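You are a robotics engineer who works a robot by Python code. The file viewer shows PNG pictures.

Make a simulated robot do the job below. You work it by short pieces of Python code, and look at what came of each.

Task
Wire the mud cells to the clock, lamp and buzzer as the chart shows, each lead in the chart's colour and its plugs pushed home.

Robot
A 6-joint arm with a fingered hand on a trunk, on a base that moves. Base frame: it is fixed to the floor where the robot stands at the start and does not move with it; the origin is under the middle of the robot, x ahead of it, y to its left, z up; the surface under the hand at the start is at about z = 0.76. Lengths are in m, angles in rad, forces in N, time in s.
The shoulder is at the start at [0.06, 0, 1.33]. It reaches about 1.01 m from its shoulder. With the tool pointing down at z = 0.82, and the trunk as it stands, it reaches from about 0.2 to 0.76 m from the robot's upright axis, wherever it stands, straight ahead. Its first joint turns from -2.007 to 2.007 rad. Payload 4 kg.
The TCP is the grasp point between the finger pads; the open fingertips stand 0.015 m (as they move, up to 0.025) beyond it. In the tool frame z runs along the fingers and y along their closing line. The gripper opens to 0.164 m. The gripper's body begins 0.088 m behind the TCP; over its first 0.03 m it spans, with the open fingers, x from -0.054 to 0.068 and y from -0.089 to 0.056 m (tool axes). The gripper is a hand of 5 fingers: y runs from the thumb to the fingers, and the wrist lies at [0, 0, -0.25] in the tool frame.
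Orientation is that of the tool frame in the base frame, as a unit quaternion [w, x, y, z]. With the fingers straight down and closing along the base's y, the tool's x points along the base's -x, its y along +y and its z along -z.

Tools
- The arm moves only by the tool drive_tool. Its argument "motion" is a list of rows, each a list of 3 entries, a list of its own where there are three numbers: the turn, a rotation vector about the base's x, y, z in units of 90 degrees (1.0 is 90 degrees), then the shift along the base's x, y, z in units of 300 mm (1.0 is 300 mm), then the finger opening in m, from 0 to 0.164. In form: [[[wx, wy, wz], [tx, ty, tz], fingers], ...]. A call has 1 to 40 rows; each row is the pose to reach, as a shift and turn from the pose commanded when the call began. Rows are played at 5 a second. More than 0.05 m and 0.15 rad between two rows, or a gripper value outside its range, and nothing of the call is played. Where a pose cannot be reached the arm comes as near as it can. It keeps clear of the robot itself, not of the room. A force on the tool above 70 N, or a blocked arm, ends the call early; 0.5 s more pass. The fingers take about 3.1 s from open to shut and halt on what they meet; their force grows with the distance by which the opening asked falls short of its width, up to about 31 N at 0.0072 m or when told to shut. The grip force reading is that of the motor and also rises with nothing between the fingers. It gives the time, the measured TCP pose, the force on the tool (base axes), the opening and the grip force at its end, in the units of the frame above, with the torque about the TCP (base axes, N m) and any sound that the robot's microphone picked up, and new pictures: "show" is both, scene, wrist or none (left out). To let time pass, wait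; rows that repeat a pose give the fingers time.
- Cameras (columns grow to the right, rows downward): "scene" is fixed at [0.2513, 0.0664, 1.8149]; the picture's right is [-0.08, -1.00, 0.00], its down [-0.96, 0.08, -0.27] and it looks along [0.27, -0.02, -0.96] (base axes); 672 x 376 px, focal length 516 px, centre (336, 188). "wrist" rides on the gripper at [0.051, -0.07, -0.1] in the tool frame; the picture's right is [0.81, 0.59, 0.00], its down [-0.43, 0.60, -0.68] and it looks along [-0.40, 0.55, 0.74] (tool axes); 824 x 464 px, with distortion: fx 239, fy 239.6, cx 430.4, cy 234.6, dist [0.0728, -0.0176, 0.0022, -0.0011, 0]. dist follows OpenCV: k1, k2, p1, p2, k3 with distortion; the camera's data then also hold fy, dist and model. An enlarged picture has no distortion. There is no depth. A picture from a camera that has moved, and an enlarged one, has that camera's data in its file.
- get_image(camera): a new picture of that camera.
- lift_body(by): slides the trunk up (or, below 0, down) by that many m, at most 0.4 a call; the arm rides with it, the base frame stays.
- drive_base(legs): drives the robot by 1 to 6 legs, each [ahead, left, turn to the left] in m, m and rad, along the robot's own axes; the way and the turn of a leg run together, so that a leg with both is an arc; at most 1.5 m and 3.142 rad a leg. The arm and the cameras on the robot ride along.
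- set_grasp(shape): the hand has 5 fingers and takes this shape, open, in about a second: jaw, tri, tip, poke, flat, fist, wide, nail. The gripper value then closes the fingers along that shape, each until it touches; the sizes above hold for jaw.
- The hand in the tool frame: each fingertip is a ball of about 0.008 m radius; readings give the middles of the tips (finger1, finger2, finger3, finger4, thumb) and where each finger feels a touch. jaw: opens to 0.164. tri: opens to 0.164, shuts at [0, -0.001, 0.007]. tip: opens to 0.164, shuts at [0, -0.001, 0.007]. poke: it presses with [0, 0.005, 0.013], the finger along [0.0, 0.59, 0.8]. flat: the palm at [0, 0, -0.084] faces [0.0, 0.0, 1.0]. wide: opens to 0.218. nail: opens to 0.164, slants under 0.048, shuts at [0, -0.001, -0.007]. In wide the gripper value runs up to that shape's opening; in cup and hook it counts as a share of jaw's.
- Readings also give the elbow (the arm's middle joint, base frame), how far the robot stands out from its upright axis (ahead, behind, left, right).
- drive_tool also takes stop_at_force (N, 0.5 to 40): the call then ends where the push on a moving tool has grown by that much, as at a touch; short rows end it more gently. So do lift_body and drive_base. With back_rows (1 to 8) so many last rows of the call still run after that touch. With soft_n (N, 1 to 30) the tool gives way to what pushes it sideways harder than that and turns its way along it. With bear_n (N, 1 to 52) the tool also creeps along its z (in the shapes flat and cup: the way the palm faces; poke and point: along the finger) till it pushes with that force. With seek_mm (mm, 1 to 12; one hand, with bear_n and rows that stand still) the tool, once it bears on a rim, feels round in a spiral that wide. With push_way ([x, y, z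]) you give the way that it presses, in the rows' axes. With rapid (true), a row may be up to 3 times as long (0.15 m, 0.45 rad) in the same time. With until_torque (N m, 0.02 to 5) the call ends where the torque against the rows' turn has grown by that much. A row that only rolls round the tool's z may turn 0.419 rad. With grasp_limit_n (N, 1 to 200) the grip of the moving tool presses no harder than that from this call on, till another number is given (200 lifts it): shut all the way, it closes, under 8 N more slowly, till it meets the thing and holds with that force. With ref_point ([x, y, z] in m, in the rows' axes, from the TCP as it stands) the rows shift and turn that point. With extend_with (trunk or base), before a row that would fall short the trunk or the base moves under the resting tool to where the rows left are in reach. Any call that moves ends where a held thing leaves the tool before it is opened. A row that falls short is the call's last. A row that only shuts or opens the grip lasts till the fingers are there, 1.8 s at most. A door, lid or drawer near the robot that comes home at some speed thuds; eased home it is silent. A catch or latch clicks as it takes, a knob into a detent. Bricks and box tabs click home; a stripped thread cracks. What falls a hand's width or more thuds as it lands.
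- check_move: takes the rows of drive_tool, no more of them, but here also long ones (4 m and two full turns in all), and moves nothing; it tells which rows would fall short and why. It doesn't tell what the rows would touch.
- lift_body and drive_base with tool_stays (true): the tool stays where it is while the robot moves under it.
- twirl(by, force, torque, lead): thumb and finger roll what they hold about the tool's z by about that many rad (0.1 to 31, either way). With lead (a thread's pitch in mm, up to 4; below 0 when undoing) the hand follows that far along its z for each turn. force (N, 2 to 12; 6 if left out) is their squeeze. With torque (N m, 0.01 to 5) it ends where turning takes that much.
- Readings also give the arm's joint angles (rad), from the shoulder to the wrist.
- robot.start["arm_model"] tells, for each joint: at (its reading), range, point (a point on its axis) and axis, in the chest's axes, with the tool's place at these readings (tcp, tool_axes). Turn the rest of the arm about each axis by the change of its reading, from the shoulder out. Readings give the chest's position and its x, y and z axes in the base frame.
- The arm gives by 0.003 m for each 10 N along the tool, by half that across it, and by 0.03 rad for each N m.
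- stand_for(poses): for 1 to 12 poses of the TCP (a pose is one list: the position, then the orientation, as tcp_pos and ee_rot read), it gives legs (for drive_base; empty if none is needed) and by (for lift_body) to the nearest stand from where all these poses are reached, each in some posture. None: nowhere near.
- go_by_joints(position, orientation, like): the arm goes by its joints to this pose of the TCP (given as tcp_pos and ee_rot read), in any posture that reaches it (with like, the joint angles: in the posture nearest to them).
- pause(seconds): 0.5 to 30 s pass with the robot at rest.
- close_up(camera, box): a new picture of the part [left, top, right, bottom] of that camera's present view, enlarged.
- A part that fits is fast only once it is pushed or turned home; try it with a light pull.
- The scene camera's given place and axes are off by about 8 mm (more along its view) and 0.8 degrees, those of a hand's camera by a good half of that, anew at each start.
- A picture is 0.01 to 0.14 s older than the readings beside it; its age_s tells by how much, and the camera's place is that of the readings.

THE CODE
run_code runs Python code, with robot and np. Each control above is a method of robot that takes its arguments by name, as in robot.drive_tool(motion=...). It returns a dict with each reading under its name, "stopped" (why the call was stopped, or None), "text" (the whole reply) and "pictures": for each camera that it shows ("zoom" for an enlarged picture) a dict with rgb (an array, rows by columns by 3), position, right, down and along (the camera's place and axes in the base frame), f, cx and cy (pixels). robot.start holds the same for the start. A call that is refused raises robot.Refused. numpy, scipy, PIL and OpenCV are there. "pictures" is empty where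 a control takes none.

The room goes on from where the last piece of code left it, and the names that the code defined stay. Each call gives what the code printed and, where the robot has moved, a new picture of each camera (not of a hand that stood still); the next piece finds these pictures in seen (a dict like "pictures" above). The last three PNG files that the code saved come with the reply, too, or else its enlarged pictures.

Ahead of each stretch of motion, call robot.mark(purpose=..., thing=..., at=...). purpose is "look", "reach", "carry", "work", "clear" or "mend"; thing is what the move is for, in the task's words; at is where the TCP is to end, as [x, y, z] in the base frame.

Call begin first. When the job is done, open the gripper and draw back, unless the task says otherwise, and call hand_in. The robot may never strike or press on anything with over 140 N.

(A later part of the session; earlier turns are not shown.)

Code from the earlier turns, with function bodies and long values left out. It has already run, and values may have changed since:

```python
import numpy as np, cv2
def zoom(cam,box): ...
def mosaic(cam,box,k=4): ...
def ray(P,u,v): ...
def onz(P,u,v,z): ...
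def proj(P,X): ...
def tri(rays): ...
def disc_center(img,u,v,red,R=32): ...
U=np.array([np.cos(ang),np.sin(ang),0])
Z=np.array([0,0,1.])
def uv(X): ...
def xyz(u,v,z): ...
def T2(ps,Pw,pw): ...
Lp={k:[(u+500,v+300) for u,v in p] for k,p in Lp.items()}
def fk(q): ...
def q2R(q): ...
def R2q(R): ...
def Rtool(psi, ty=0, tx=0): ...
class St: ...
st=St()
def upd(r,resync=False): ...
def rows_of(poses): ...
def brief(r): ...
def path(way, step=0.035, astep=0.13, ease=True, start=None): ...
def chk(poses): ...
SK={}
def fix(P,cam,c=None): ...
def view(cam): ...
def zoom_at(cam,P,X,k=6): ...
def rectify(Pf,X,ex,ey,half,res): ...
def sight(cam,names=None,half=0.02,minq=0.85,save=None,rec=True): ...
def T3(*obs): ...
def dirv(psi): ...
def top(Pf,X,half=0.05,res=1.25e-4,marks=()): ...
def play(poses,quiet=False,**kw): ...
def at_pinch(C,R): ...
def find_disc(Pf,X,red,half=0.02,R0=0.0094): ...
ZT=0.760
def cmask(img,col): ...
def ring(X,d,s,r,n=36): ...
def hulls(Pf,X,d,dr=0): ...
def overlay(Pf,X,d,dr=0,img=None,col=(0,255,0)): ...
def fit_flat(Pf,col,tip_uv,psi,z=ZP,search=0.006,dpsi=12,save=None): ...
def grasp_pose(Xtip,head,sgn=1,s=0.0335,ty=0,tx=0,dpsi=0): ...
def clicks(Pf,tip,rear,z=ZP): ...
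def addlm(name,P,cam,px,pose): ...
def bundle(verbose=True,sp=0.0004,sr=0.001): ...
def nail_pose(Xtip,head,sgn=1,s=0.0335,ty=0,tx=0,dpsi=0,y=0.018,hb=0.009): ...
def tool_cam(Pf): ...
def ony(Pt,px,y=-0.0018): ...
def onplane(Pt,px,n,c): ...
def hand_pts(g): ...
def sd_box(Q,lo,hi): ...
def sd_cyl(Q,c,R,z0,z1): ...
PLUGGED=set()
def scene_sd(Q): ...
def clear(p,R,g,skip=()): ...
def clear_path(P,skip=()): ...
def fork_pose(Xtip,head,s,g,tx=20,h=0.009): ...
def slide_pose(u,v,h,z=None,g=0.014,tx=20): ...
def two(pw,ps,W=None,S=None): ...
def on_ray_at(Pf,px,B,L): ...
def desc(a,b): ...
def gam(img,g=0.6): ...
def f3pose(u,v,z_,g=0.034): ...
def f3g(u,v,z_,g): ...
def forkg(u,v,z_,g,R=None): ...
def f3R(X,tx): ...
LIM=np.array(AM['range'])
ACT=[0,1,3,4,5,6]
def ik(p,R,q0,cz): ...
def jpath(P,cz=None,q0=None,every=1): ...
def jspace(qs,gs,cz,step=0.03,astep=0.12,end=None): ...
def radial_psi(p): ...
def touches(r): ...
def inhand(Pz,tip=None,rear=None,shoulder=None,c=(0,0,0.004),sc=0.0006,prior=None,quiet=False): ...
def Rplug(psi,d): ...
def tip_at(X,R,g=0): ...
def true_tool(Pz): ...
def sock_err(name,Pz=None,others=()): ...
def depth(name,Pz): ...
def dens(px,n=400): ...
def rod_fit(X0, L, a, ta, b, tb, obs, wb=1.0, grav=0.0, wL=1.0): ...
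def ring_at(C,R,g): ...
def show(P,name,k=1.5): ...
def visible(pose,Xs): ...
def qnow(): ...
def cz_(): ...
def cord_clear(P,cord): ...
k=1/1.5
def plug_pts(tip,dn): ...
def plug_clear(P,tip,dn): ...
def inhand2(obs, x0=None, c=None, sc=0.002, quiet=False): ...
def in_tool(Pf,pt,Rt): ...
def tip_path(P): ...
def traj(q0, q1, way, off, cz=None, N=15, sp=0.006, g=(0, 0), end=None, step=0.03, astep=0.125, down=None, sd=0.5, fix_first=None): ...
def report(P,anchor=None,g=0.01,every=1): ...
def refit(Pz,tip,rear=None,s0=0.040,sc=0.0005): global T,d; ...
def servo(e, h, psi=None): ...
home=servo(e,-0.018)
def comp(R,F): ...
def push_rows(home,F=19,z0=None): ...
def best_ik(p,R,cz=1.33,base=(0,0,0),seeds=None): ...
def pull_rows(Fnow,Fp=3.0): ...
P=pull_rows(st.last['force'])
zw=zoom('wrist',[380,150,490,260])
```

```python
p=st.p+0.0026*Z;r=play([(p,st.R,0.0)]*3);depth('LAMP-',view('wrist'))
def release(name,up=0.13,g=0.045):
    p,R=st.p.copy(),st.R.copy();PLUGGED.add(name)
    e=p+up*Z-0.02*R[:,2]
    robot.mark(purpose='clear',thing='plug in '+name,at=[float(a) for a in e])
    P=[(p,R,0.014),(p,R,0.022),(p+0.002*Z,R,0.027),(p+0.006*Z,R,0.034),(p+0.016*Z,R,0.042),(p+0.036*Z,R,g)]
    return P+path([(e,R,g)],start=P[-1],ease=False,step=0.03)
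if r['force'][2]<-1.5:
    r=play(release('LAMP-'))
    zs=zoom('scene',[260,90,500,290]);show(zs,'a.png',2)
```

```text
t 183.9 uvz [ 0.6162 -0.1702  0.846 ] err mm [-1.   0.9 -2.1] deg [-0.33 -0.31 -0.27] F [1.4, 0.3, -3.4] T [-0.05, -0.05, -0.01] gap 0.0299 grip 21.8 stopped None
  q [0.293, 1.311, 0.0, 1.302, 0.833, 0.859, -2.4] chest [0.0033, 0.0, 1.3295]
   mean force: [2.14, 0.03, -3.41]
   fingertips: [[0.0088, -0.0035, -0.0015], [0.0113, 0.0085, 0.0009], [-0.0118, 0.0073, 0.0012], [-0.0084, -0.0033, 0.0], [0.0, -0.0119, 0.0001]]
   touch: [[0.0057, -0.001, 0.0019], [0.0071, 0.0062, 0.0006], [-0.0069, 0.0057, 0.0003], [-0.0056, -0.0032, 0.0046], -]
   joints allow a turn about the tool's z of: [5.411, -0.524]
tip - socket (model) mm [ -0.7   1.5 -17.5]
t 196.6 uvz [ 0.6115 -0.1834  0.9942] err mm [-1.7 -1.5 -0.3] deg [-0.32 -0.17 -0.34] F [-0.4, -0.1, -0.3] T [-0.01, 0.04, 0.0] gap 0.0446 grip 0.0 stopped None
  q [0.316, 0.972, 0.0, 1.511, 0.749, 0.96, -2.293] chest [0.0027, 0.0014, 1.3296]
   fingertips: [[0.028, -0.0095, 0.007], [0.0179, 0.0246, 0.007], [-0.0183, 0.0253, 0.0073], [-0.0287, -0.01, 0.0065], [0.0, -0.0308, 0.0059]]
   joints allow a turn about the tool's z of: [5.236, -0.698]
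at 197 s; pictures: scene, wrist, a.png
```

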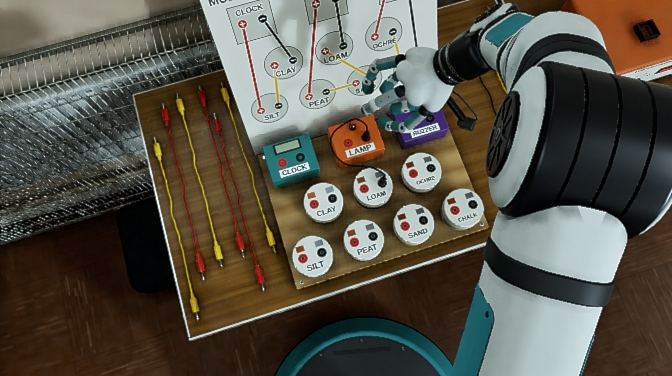

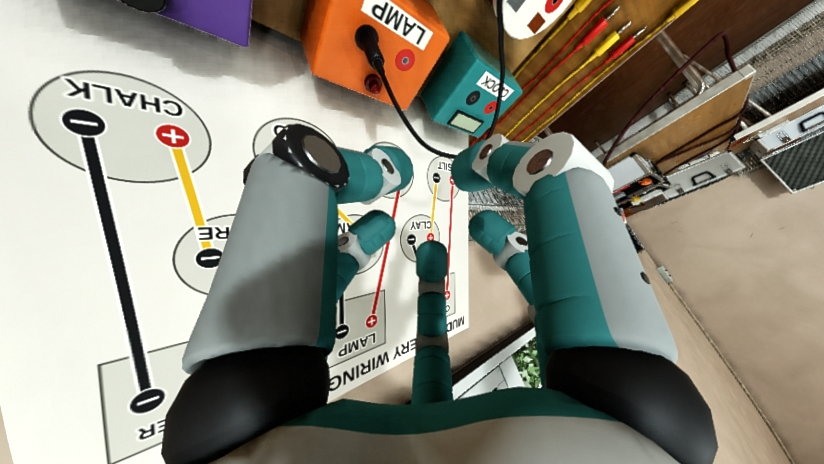

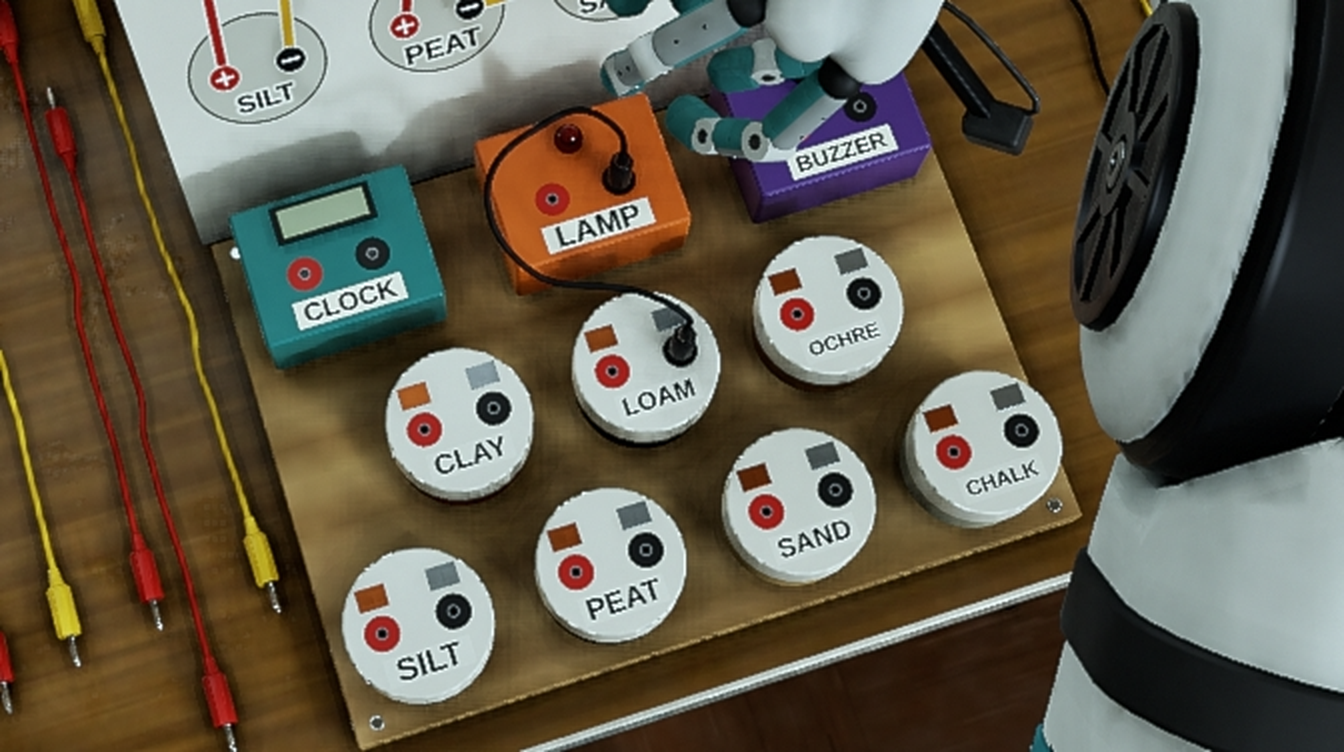

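```python
zc=zoom('wrist',[300,270,490,410]);show(np.rot90(zc['rgb'],2).copy(),'w.png',1.3)
def plug_zoom(X,half=0.045):
    S0=fix(view('scene'),'scene');c=proj(S0,X);h=half*516/1.06
    return zoom('scene',[c[0]-h*1.6,c[1]-h,c[0]+h*1.6,c[1]+h])
zp=plug_zoom(xyz(0.42,0.124,0.766));show(zp,'a.png',2)
```

```text
at 197 s; pictures: w.png, a.png
```

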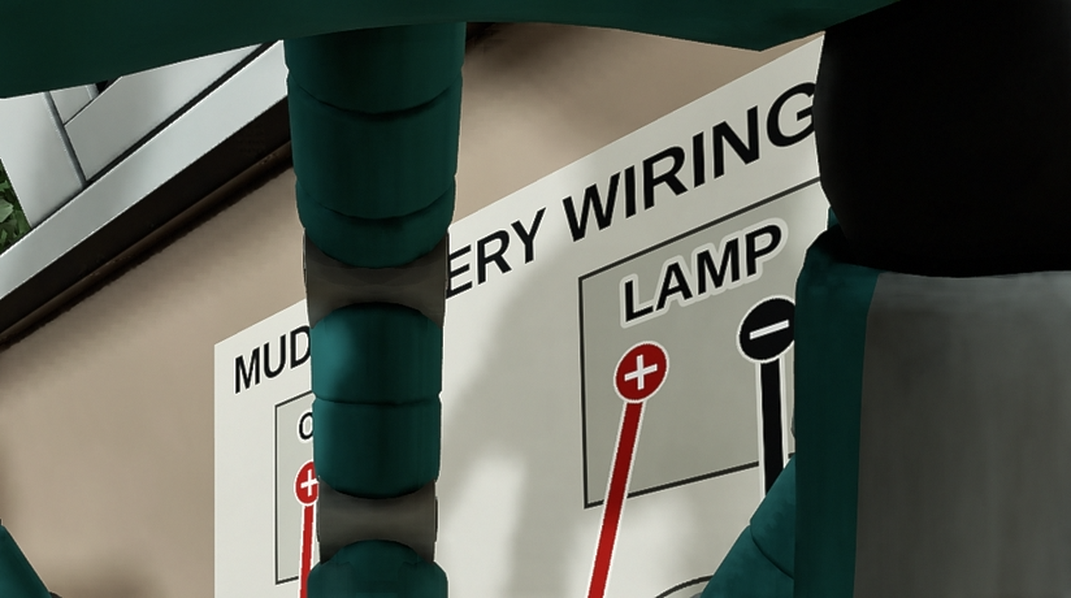

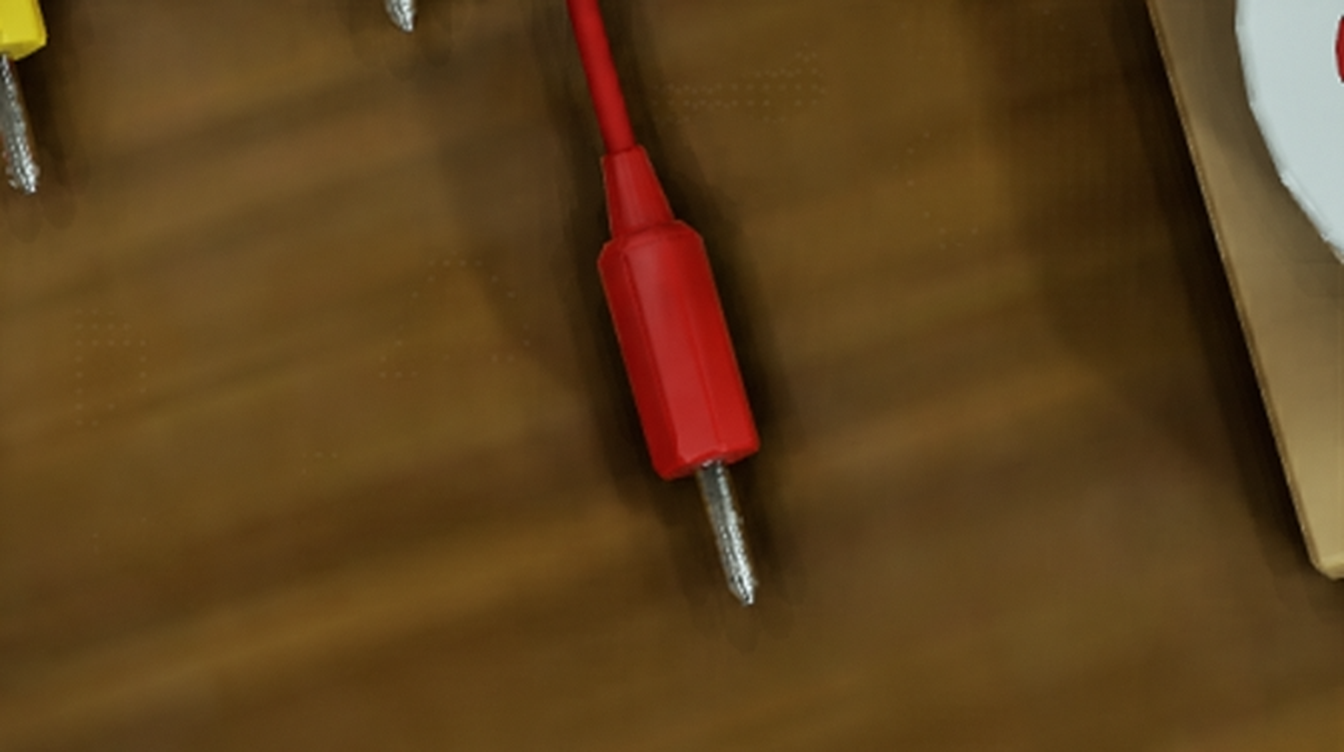

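```python
Xp,hd=clicks(fix(zp,'scene'),(374,302),(312.5,75.5),z=ZT+0.006)
def gpose(Xp,hd,s,g,tx,h): return fork_pose(Xp,hd,s,g,tx=tx,h=h)
TX=52
hov=gpose(Xp,hd,0.040,0.044,TX,0.035);low=gpose(Xp,hd,0.040,0.042,TX,0.008)
print(best_ik(*hov[:2]),best_ik(*low[:2]),clear(*low),clear(*low,skip=('table',)))
q1=np.array(best_ik(*hov[:2],seeds=[[-0.4,1.4,0,1.3,0.2,1.2,0.1]])[2]);q1=ik(hov[0],hov[1],q1,1.33)[0]
P=traj(qnow(),q1,[xyz(0.55,-0.08,1.02),xyz(0.46,0.07,0.97),xyz(0.425,0.12,0.88)],np.zeros(3),g=(0.045,0.044),end=hov,step=0.04,astep=0.135)
c=[clear(*x) for x in P];jpath(P,every=3)
for x,b in zip(P,c): print(uv(x[0]).round(3),b)
print(visible(hov,[Xp-s*dirv(hd) for s in (0,0.018,0.03,0.045,0.055)]))
```

```text
tip [0.392  0.1225 0.766 ] heading 179.8 len 0.0549
(np.float64(0.0), np.float64(-0.03), [-0.46, 1.51, 0.0, 1.14, 0.19, 1.38, 0.11]) (np.float64(0.0), np.float64(-0.02), [-0.46, 1.6, 0.0, 1.05, 0.19, 1.39, 0.11]) (-0.001, 'table', 'f2.0') (0.0159, 'SILT', 'f4.2')
0 [ 0.29  0.96  1.53  0.73  0.98 -2.21] dq 0.08 e 0.0000 margin 0.44 elbow [ 0.33 -0.17  1.5 ] wrist [ 0.57 -0.31  1.21]
3 [ 0.17  0.87  1.64  0.61  1.05 -1.74] dq 0.16 e 0.0000 margin 0.36 elbow [ 0.33 -0.13  1.53] wrist [ 0.58 -0.23  1.22]
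6 [ 0.01  0.87  1.7   0.51  1.11 -1.28] dq 0.15 e 0.0000 margin 0.30 elbow [ 0.35 -0.08  1.53] wrist [ 0.59 -0.14  1.21]
9 [-0.18  0.97  1.67  0.42  1.17 -0.83] dq 0.15 e 0.0000 margin 0.24 elbow [ 0.37 -0.03  1.5 ] wrist [ 0.6  -0.04  1.16]
12 [-0.35  1.17  1.52  0.33  1.24 -0.39] dq 0.14 e 0.0000 margin 0.17 elbow [0.4  0.03 1.43] wrist [0.61 0.05 1.09]
15 [-0.45  1.46  1.21  0.21  1.35  0.04] dq 0.14 e 0.0000 margin 0.06 elbow [0.4  0.07 1.33] wrist [0.62 0.11 0.99]
16 [-0.46  1.51  1.14  0.19  1.38  0.11] dq 0.07 e 0.0000 margin 0.03 elbow [0.4  0.07 1.31] wrist [0.62 0.12 0.97]
max dq 0.16 max e 0.0000 min margin 0.03
[ 0.606 -0.169  1.   ] (0.1046, 'plugLAMP-', 'f5.0')
[ 0.59  -0.143  1.009] (0.1166, 'plugLAMP-', 'f4.0')
[ 0.575 -0.116  1.015] (0.1254, 'plugLAMP-', 'f4.0')
[ 0.559 -0.09   1.018] (0.1362, 'plugLOAM-', 'f5.0')
[ 0.544 -0.064  1.018] (0.1463, 'plugLOAM-', 'f4.0')
[ 0.528 -0.037  1.014] (0.1509, 'plugLOAM-', 'f4.1')
[ 0.511 -0.01   1.008] (0.1528, 'CLAY', 'f4.0')
[0.496 0.016 0.999] (0.1447, 'CLAY', 'f4.0')
[0.481 0.04  0.988] (0.1373, 'SILT', 'f4.0')
[0.467 0.061 0.976] (0.1262, 'SILT', 'f4.0')
[0.455 0.08  0.961] (0.1137, 'SILT', 'f4.0')
[0.443 0.096 0.941] (0.098, 'SILT', 'f4.0')
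[0.433 0.11  0.915] (0.0801, 'SILT', 'f4.0')
[0.427 0.119 0.888] (0.0625, 'SILT', 'f4.0')
[0.425 0.122 0.859] (0.0459, 'SILT', 'f4.0')
[0.423 0.123 0.831] (0.0321, 'SILT', 'f4.1')
[0.423 0.122 0.818] (0.026, 'table', 'f2.0')
[ 0.003   0.005  -0.0006  0.0008  0.0026]
at 197 s; pictures: none, as the robot has not moved
```

```python
TX=51;hov=gpose(Xp,hd,0.040,0.044,TX,0.028);q1=ik(hov[0],hov[1],q1,1.33)[0]
P=traj(qnow(),q1,[xyz(0.55,-0.08,1.02),xyz(0.46,0.07,0.97),xyz(0.425,0.12,0.88)],np.zeros(3),g=(0.045,0.044),end=hov,step=0.04,astep=0.135)
robot.mark(purpose='reach',thing='red lead for PEAT+ to LAMP+, first plug',at=[float(a) for a in hov[0]])
r=play(P,grasp_limit_n=200)
zw=zoom('wrist',[360,140,520,300]);o=overlay(fix(zw,'wrist'),Xp,dirv(hd));show(o,'w.png',1.5)
```

```text
t 201.0 uvz [0.4213 0.1222 0.8107] err mm [-0.8 -0.4 -0.6] deg [-0.44  0.15  0.1 ] F [-0.1, -0.6, 0.1] T [-0.03, 0.02, -0.02] gap 0.0446 grip 0.0 stopped None
  q [-0.464, 1.511, 0.0, 1.161, 0.187, 1.351, 0.115] chest [0.0013, 0.003, 1.3301]
   fingertips: [[0.028, -0.0095, 0.007], [0.0179, 0.0246, 0.007], [-0.0183, 0.0253, 0.0073], [-0.0287, -0.01, 0.0065], [0.0, -0.0308, 0.0059]]
   joints allow a turn about the tool's z of: [2.793, -2.967]
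at 201 s; pictures: scene, wrist, w.png
```

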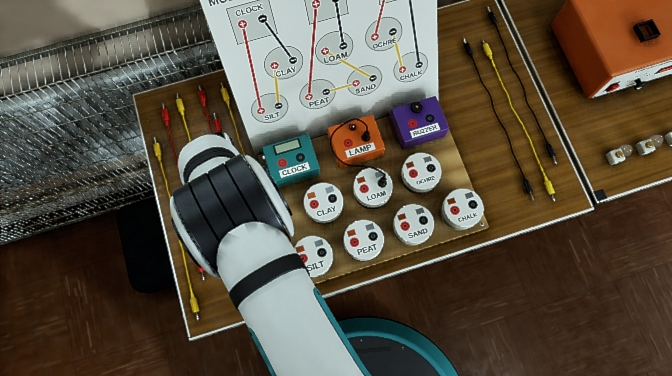

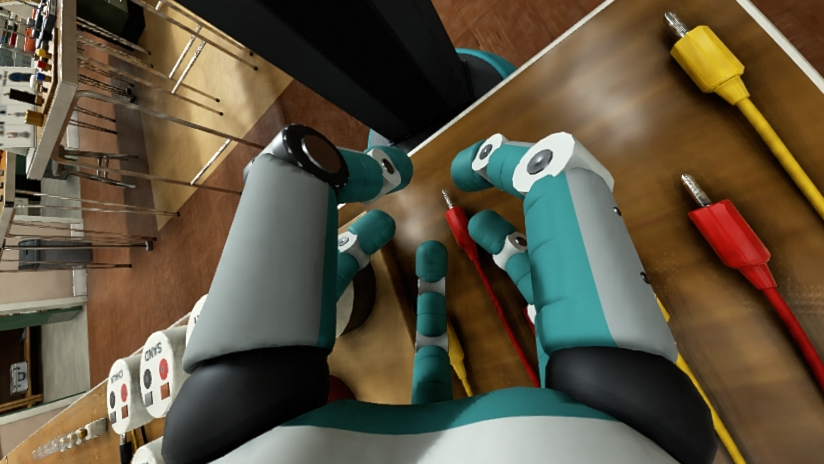

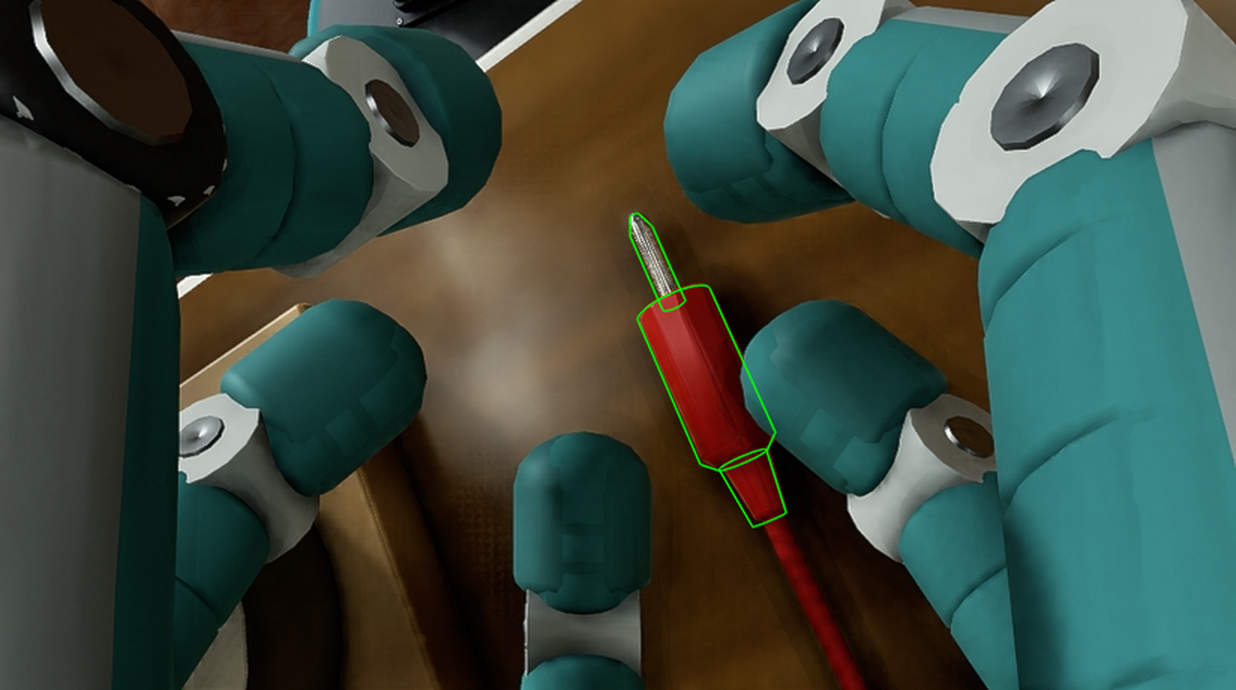

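```python
low=gpose(Xp,hd,0.041,0.044,TX,0.004)
robot.mark(purpose='reach',thing='red lead for PEAT+ to LAMP+, first plug',at=[float(a) for a in low[0]])
P=[gpose(Xp,hd,0.041,0.044,TX,h) for h in (0.022,0.017,0.013,0.011,0.0095,0.008,0.0065,0.005,0.004)]
r=play(P,stop_at_force=2)
def tips_w(r=None):
    r=r or st.last;return np.array([uv(st.mp+st.mR@np.array(f)) for f in r['fingertips']]).round(4)
print(tips_w(),[uv(st.mp+st.mR@t).round(4) for t in touches(r)]);print('cmd h',(st.p-low[0])[2]+0.004)
zw=zoom('wrist',[360,140,520,300]);show(zw,'w.png',1.5)
```

```text
t 202.8 uvz [0.4229 0.1219 0.793 ] err mm [-0.2 -0.5 -0. ] deg [-0.44  0.15  0.1 ] F [0.2, 0.2, 2.0] T [0.02, -0.03, 0.04] gap 0.0446 grip 0.0 stopped stopped in row 6: the force on the tool changed by as much as was asked; the commanded pose now lies on the row's line, as far along as the tool got
  q [-0.464, 1.566, 0.0, 1.098, 0.187, 1.358, 0.117] chest [0.0013, 0.003, 1.3301]
   fingertips: [[0.028, -0.0095, 0.007], [0.0181, 0.0241, 0.0067], [-0.0181, 0.0242, 0.0064], [-0.0287, -0.01, 0.0065], [0.0, -0.0308, 0.0059]]
   touch: [-, [0.0268, 0.0435, -0.0029], -, -, -]
   joints allow a turn about the tool's z of: [2.793, -2.967]
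   stopped in row 6: the force on the tool changed by as much as was asked; the commanded pose now lies on the row's line, as far along as the tool got
[[0.4115 0.15   0.7958]
 [0.4328 0.1399 0.7699]
 [0.433  0.1037 0.7702]
 [0.4115 0.0933 0.7969]
 [0.399  0.1221 0.8133]] [array([0.4524, 0.1485, 0.7607])]
cmd h 0.00973342534101251
at 203 s; pictures: scene, wrist, w.png
```

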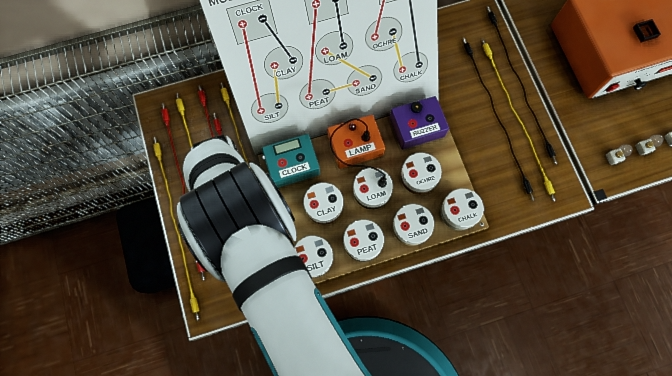

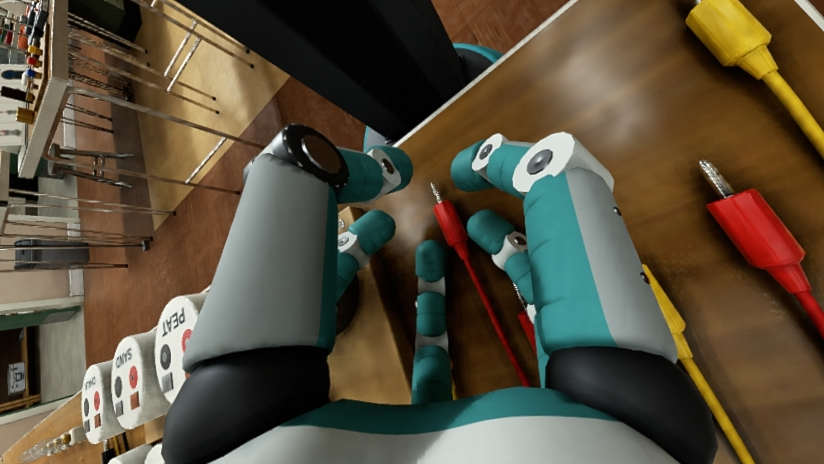

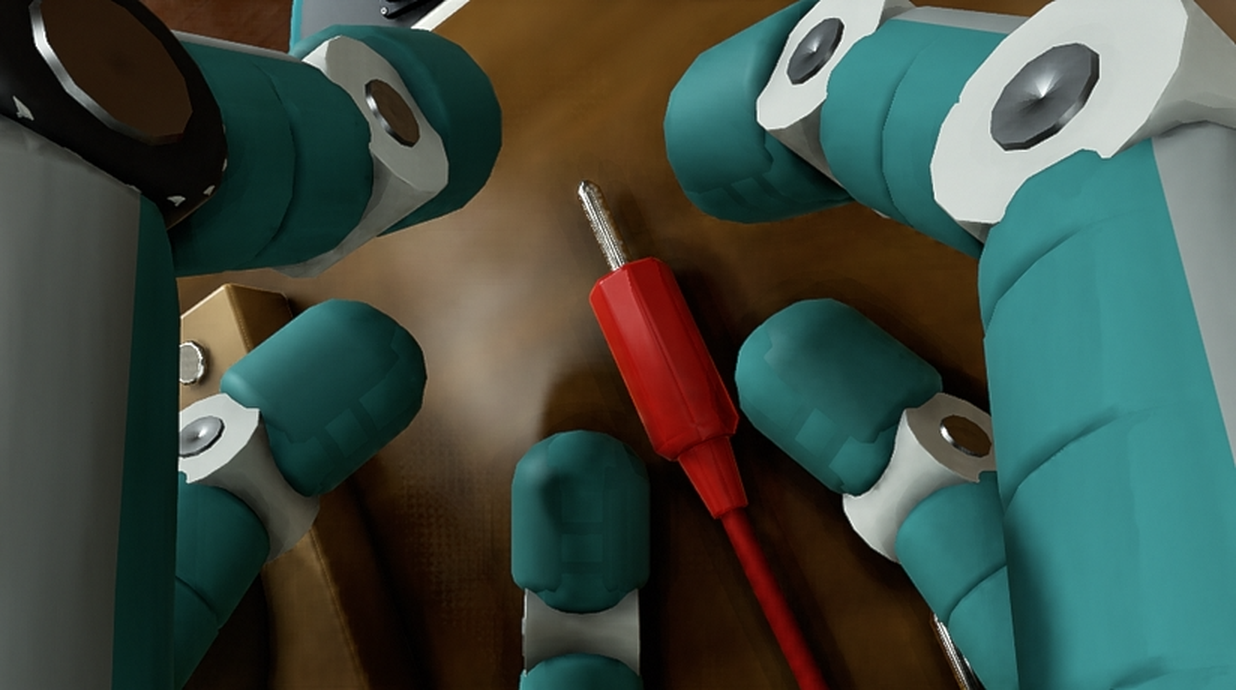

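```python
TX=45
P=[gpose(Xp,hd,0.040,0.044,48,0.0095),gpose(Xp,hd,0.040,0.040,TX,0.008)]+[gpose(Xp,hd,0.040,g_,TX,0.007) for g_ in (0.036,0.032,0.028,0.024)]
r=play(P,grasp_limit_n=10)
print(tips_w(),[uv(st.mp+st.mR@t).round(4) for t in touches(r)])
zw=zoom('wrist',[360,140,520,300]);show(zw,'w.png',1.5)
```

```text
t 204.5 uvz [0.4243 0.1211 0.7827] err mm [-0.9 -1.5 -0.7] deg [-0.77  0.02  0.01] F [0.3, -0.2, 0.2] T [-0.01, 0.01, -0.02] gap 0.03 grip 10.2 stopped None
  q [-0.469, 1.51, 0.0, 1.201, 0.18, 1.208, 0.117] chest [0.0014, 0.003, 1.3301]
   fingertips: [[0.0087, -0.0034, 0.001], [0.0105, 0.0103, 0.0018], [-0.0126, 0.0107, 0.002], [-0.0074, -0.0031, -0.0003], [0.0002, -0.0145, 0.0024]]
   touch: [-, [0.0055, 0.0097, 0.0022], [-0.0076, 0.0099, 0.0026], -, -]
   joints allow a turn about the tool's z of: [2.793, -2.967]
[[0.4212 0.1298 0.7843]
 [0.4303 0.1315 0.774 ]
 [0.4304 0.1084 0.7739]
 [0.4223 0.1137 0.7852]
 [0.4124 0.1214 0.7913]] [array([0.4296, 0.1265, 0.7742]), array([0.4294, 0.1134, 0.7739])]
at 204 s; pictures: scene, wrist, w.png
```

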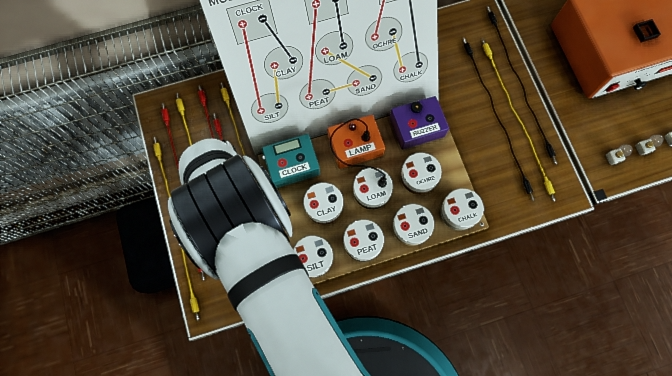

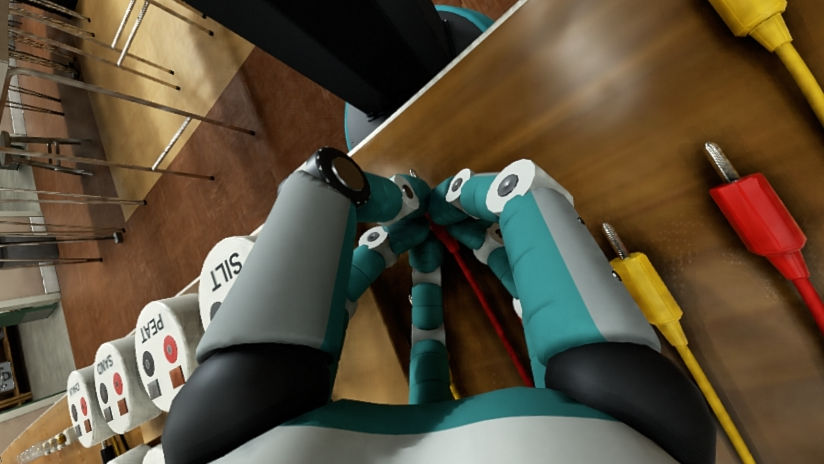

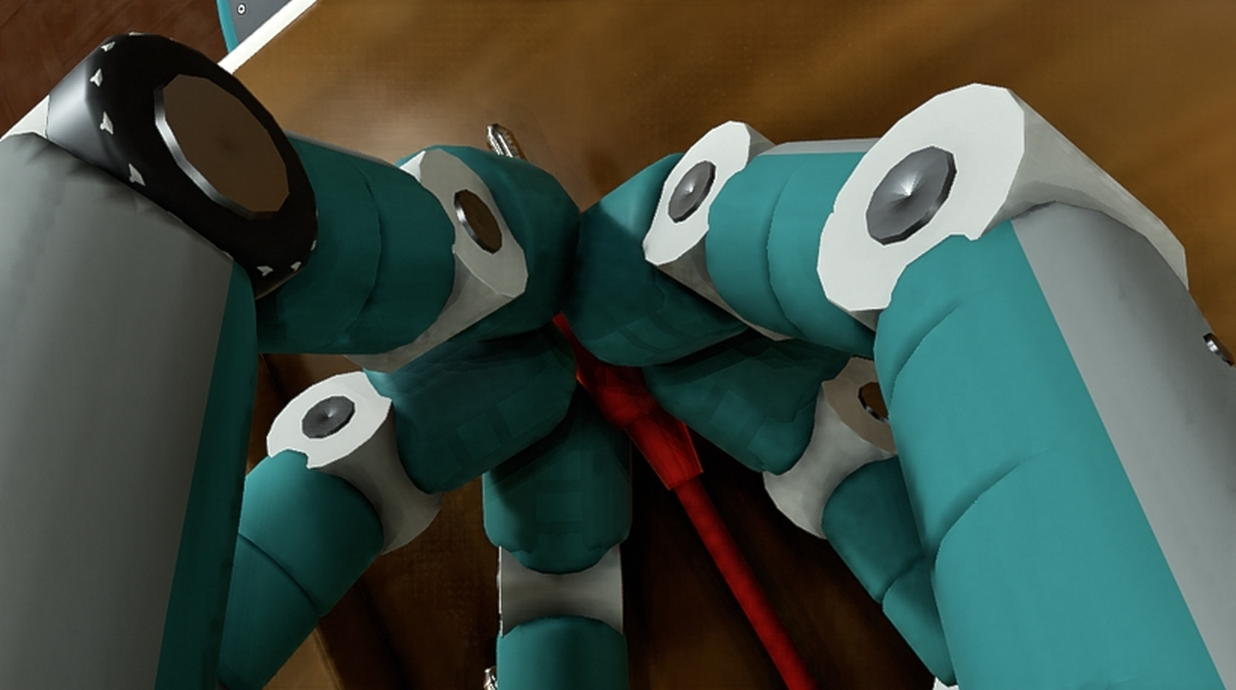

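```python
zw=zoom('wrist',[380,150,490,260]);show(zw,'a.png',1.5)
r=robot.pause(seconds=2);upd(r);brief(r)
zw2=zoom('wrist',[380,150,490,260]);show(zw2,'w.png',1.5)
```

```text
t 206.5 uvz [0.4255 0.1223 0.7845] err mm [ 0.  -0.1  1.1] deg [-0.68  0.13  0.06] F [-1.9, 0.3, 6.1] T [0.0, 0.0, 0.0] gap 0.0237 grip 0.0 stopped None
  q [-0.469, 1.506, 0.0, 1.203, 0.18, 1.211, 0.117] chest [0.0023, 0.0021, 1.3299]
   mean force: [-0.59, -0.37, 3.25]
   fingertips: [[0.0192, -0.0058, 0.0065], [0.0129, 0.0153, 0.0073], [-0.0133, 0.016, 0.0075], [-0.019, -0.0064, 0.0058], [0.0, -0.0201, 0.007]]
   touch: [-, [0.0099, 0.0212, 0.0104], [-0.0098, 0.0206, 0.01], -, -]
at 206 s; pictures: scene, wrist, a.png, w.png
```

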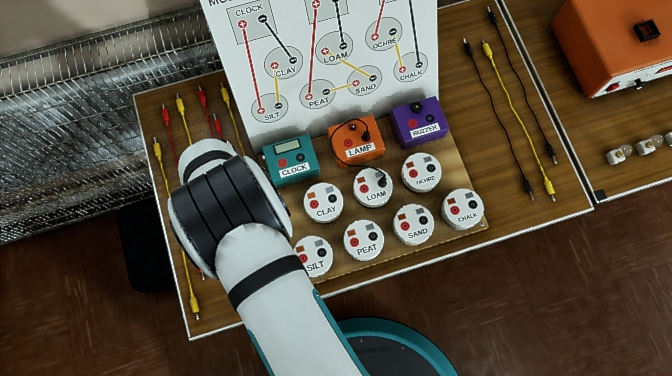

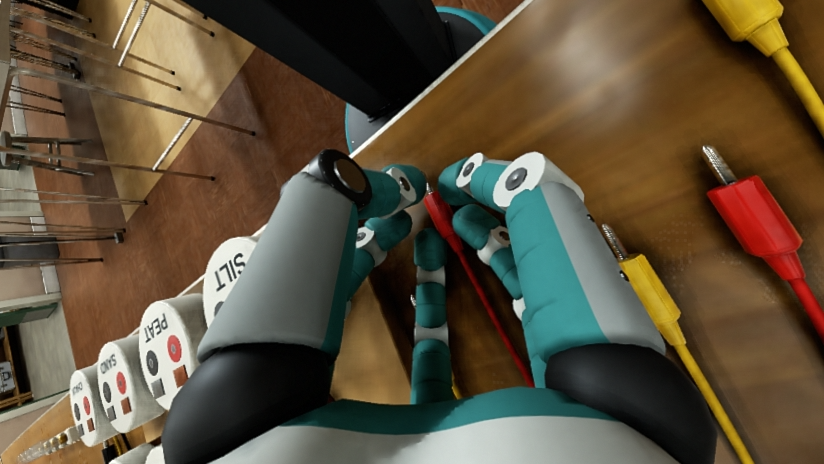

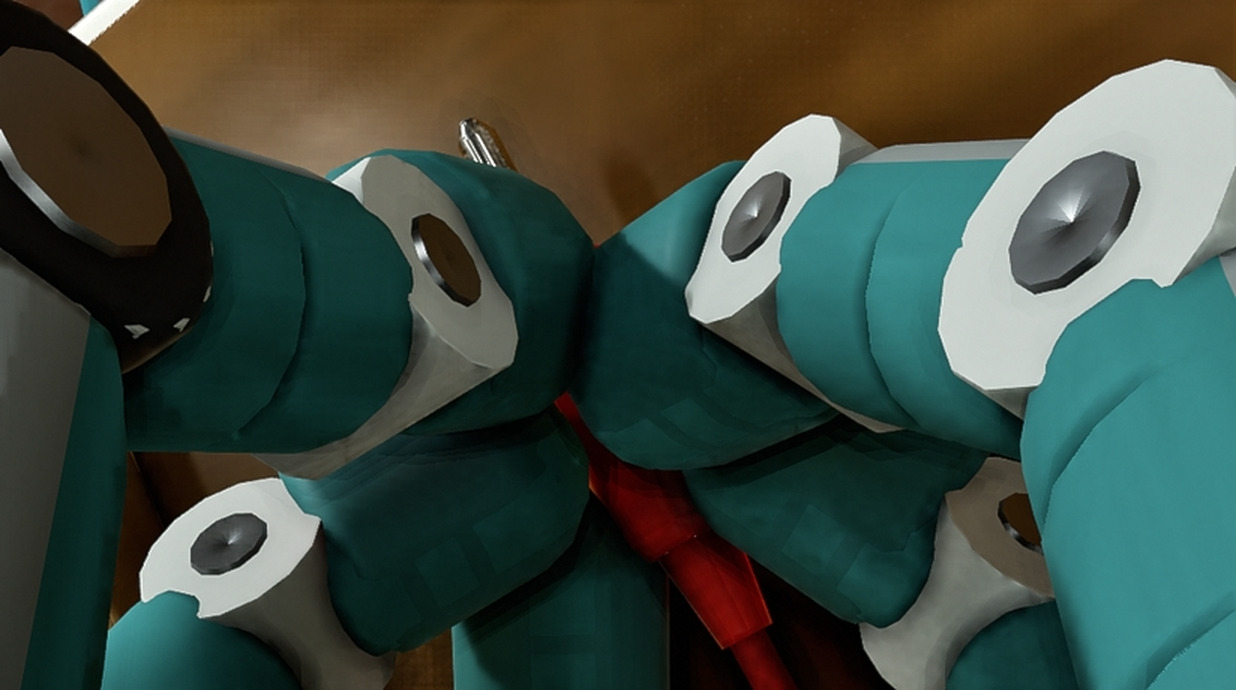

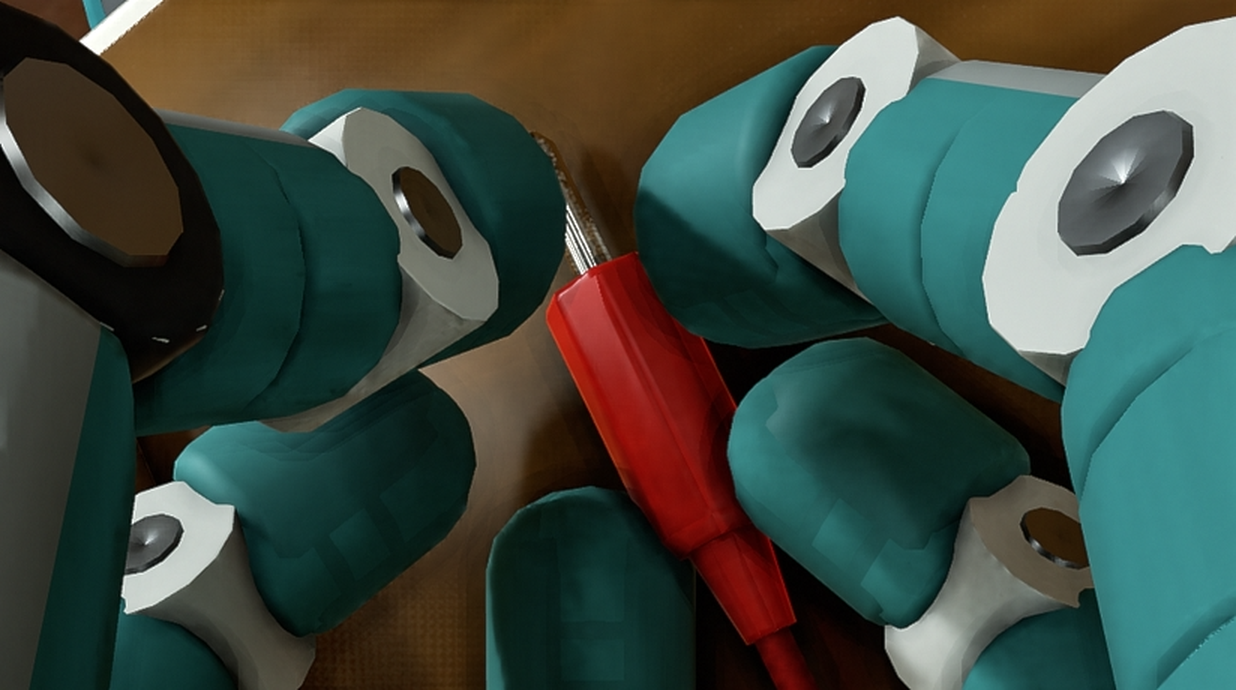

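```python
r=play([(st.p,st.R,0.0)],grasp_limit_n=12)
zw=zoom('wrist',[380,150,490,260]);show(zw,'a.png',1.5)
r=robot.pause(seconds=2.5);upd(r);brief(r)
zw2=zoom('wrist',[380,150,490,260]);show(zw2,'w.png',1.5)
```

```text
t 208.2 uvz [0.4257 0.1213 0.7832] err mm [ 0.4 -1.  -0.2] deg [-0.77  0.02  0.01] F [-1.2, -0.5, -0.3] T [-0.01, 0.0, -0.02] gap 0.0045 grip 7.8 stopped None
  q [-0.469, 1.51, 0.0, 1.203, 0.18, 1.208, 0.117] chest [0.0024, 0.0032, 1.3296]
   mean force: [-0.17, -0.04, 2.38]
   fingertips: [[0.0072, 0.0012, 0.0062], [0.0107, 0.0116, 0.0052], [-0.011, 0.012, 0.0057], [-0.0071, 0.0008, 0.006], [-0.0003, -0.0063, 0.0065]]
   joints allow a turn about the tool's z of: [2.793, -2.967]
t 210.8 uvz [0.426  0.1227 0.7847] err mm [0.4 0.5 1.3] deg [-0.77  0.02  0.01] F [-1.0, 0.0, 5.0] T [0.02, 0.03, -0.02] gap 0.0002 grip 5.1 stopped None
  q [-0.471, 1.508, 0.0, 1.203, 0.18, 1.21, 0.117] chest [0.002, 0.0031, 1.3297]
   mean force: [0.44, -0.01, 3.07]
   fingertips: [[0.007, -0.0007, 0.0103], [0.0109, 0.0086, 0.0085], [-0.0122, 0.0096, 0.0099], [-0.0059, -0.0009, 0.0101], [0.0009, -0.0083, 0.0089]]
at 211 s; pictures: scene, wrist, a.png, w.png
```

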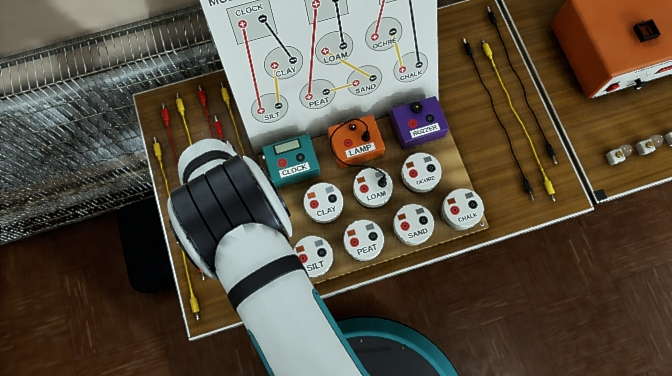

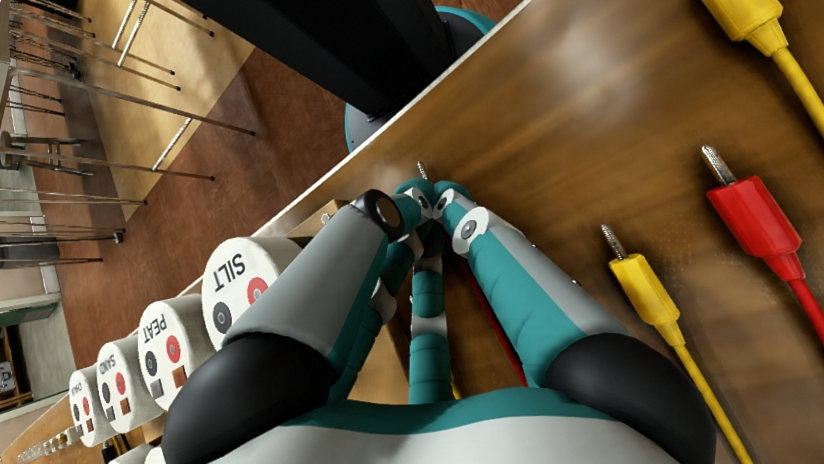

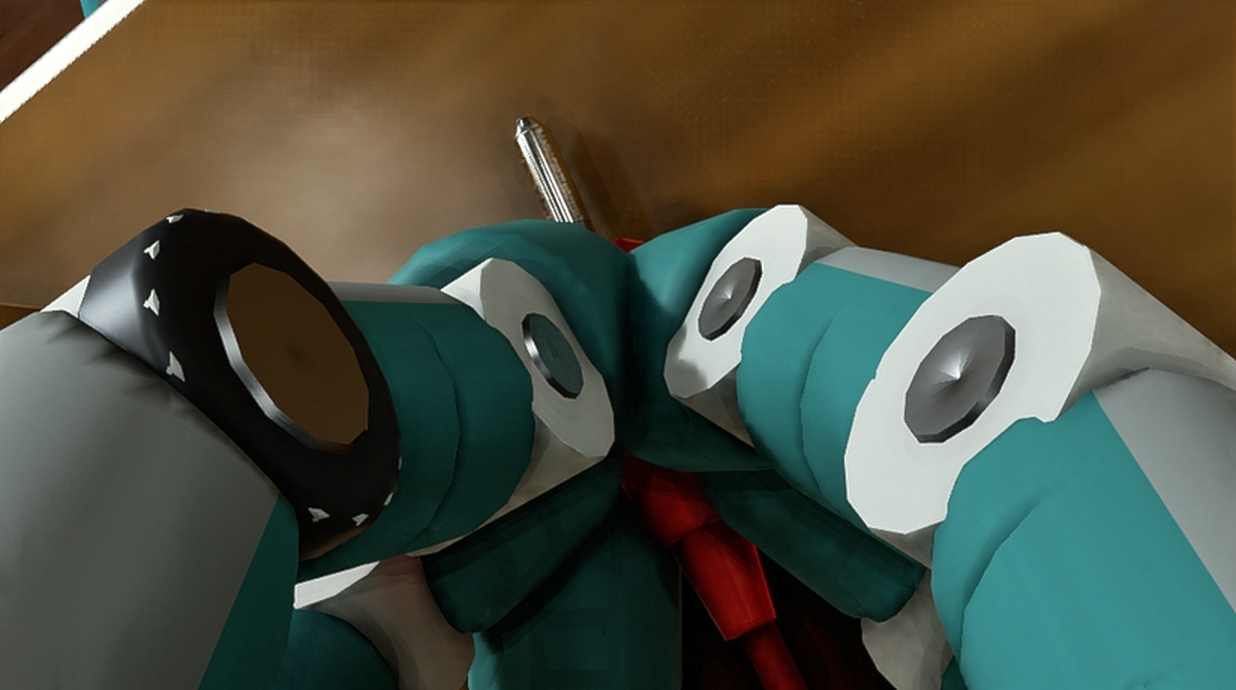

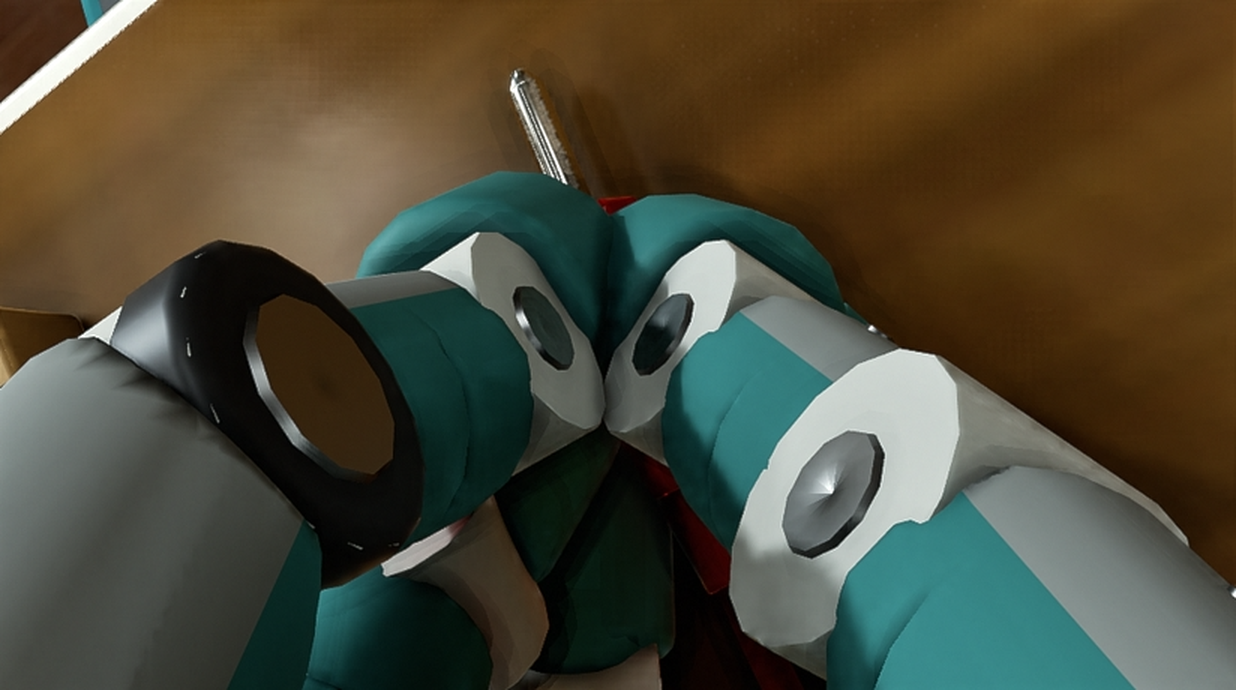

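```python
def two_pt(Pz,tip,rear,zs=(0.762,0.764,0.766,0.768,0.770,0.773)):
    Pf=fix(Pz,'wrist')
    for z in zs:
        a=onz(Pf,*tip,z);b=on_ray_at(Pf,rear,a,0.055)[1];print(z,desc(a,b))
print('first');two_pt(zw,(524*k,118*k),(750*k,630*k))
print(tips_w())
zz=zoom('wrist',[420,220,480,270]);show(np.clip((zz['rgb']/255.)**0.6*255,0,255).astype('uint8'),'a.png',1.5)
for l in st.log[-4:]: print(l['text'][-400:],'\n--')
```

```text
first
0.762 tip [0.3876 0.1218 0.762 ] rear [0.444  0.1195 0.7606] len 0.0565 droop -1.4 head 177.6
0.764 tip [0.3885 0.1225 0.764 ] rear [0.4441 0.1202 0.7626] len 0.0557 droop -1.4 head 177.6
0.766 tip [0.3894 0.1232 0.766 ] rear [0.4444 0.1223 0.7684] len 0.0550 droop 2.5 head 179.1
0.768 tip [0.3903 0.1239 0.768 ] rear [0.4447 0.1253 0.7763] len 0.0550 droop 8.7 head -178.6
0.77 tip [0.3912 0.1246 0.77  ] rear [0.4449 0.1272 0.7817] len 0.0550 droop 12.3 head -177.2
0.773 tip [0.3925 0.1257 0.773 ] rear [0.4451 0.1298 0.7886] len 0.0550 droop 16.4 head -175.6
[[0.4183 0.1297 0.7778]
 [0.4261 0.1335 0.7725]
 [0.4258 0.1104 0.7711]
 [0.4182 0.1168 0.7783]
 [0.4139 0.1237 0.7843]]

joint angles: [-0.469, 1.51, 0.0, 1.201, 0.18, 1.208, 0.117]
elbow: [0.3771, 0.1606, 1.3094]
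joints allow a turn about the tool's z of: [2.793, -2.967]
trunk travel left (down, up): [-0.858, 0.132]
robot x, y, heading: [0.0017, 0.0022, 0.003]
stands out: [0.624, 0.308, 0.309, 0.308]
chest position: [0.0014, 0.003, 1.3301]
chest axes: [[1.0, 0.0, -0.0019], [0.0, 1.0, -0.002], [0.0019, 0.002, 1.0]] 
--
 [0.0099, 0.0212, 0.0104], [-0.0098, 0.0206, 0.01], -, -]
joint angles: [-0.469, 1.506, 0.0, 1.203, 0.18, 1.211, 0.117]
elbow: [0.377, 0.159, 1.3122]
trunk travel left (down, up): [-0.858, 0.132]
robot x, y, heading: [0.0017, 0.0022, 0.003]
stands out: [0.624, 0.308, 0.308, 0.308]
chest position: [0.0023, 0.0021, 1.3299]
chest axes: [[1.0, 0.0, -0.0013], [0.0, 1.0, -0.0018], [0.0013, 0.0018, 1.0]] 
--
]
joint angles: [-0.469, 1.51, 0.0, 1.203, 0.18, 1.208, 0.117]
elbow: [0.377, 0.159, 1.3122]
joints allow a turn about the tool's z of: [2.793, -2.967]
trunk travel left (down, up): [-0.858, 0.132]
robot x, y, heading: [0.0017, 0.0022, 0.003]
stands out: [0.624, 0.308, 0.309, 0.308]
chest position: [0.0024, 0.0032, 1.3296]
chest axes: [[1.0, 0.0, -0.0018], [0.0, 1.0, -0.002], [0.0018, 0.002, 1.0]] 
--
99], [-0.0059, -0.0009, 0.0101], [0.0009, -0.0083, 0.0089]]
joint angles: [-0.471, 1.508, 0.0, 1.203, 0.18, 1.21, 0.117]
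elbow: [0.377, 0.159, 1.3122]
trunk travel left (down, up): [-0.858, 0.132]
robot x, y, heading: [0.0017, 0.0022, 0.003]
stands out: [0.624, 0.308, 0.309, 0.308]
chest position: [0.002, 0.0031, 1.3297]
chest axes: [[1.0, 0.0, -0.0016], [0.0, 1.0, -0.0019], [0.0016, 0.0019, 1.0]] 
--
at 213 s; pictures: a.png
```

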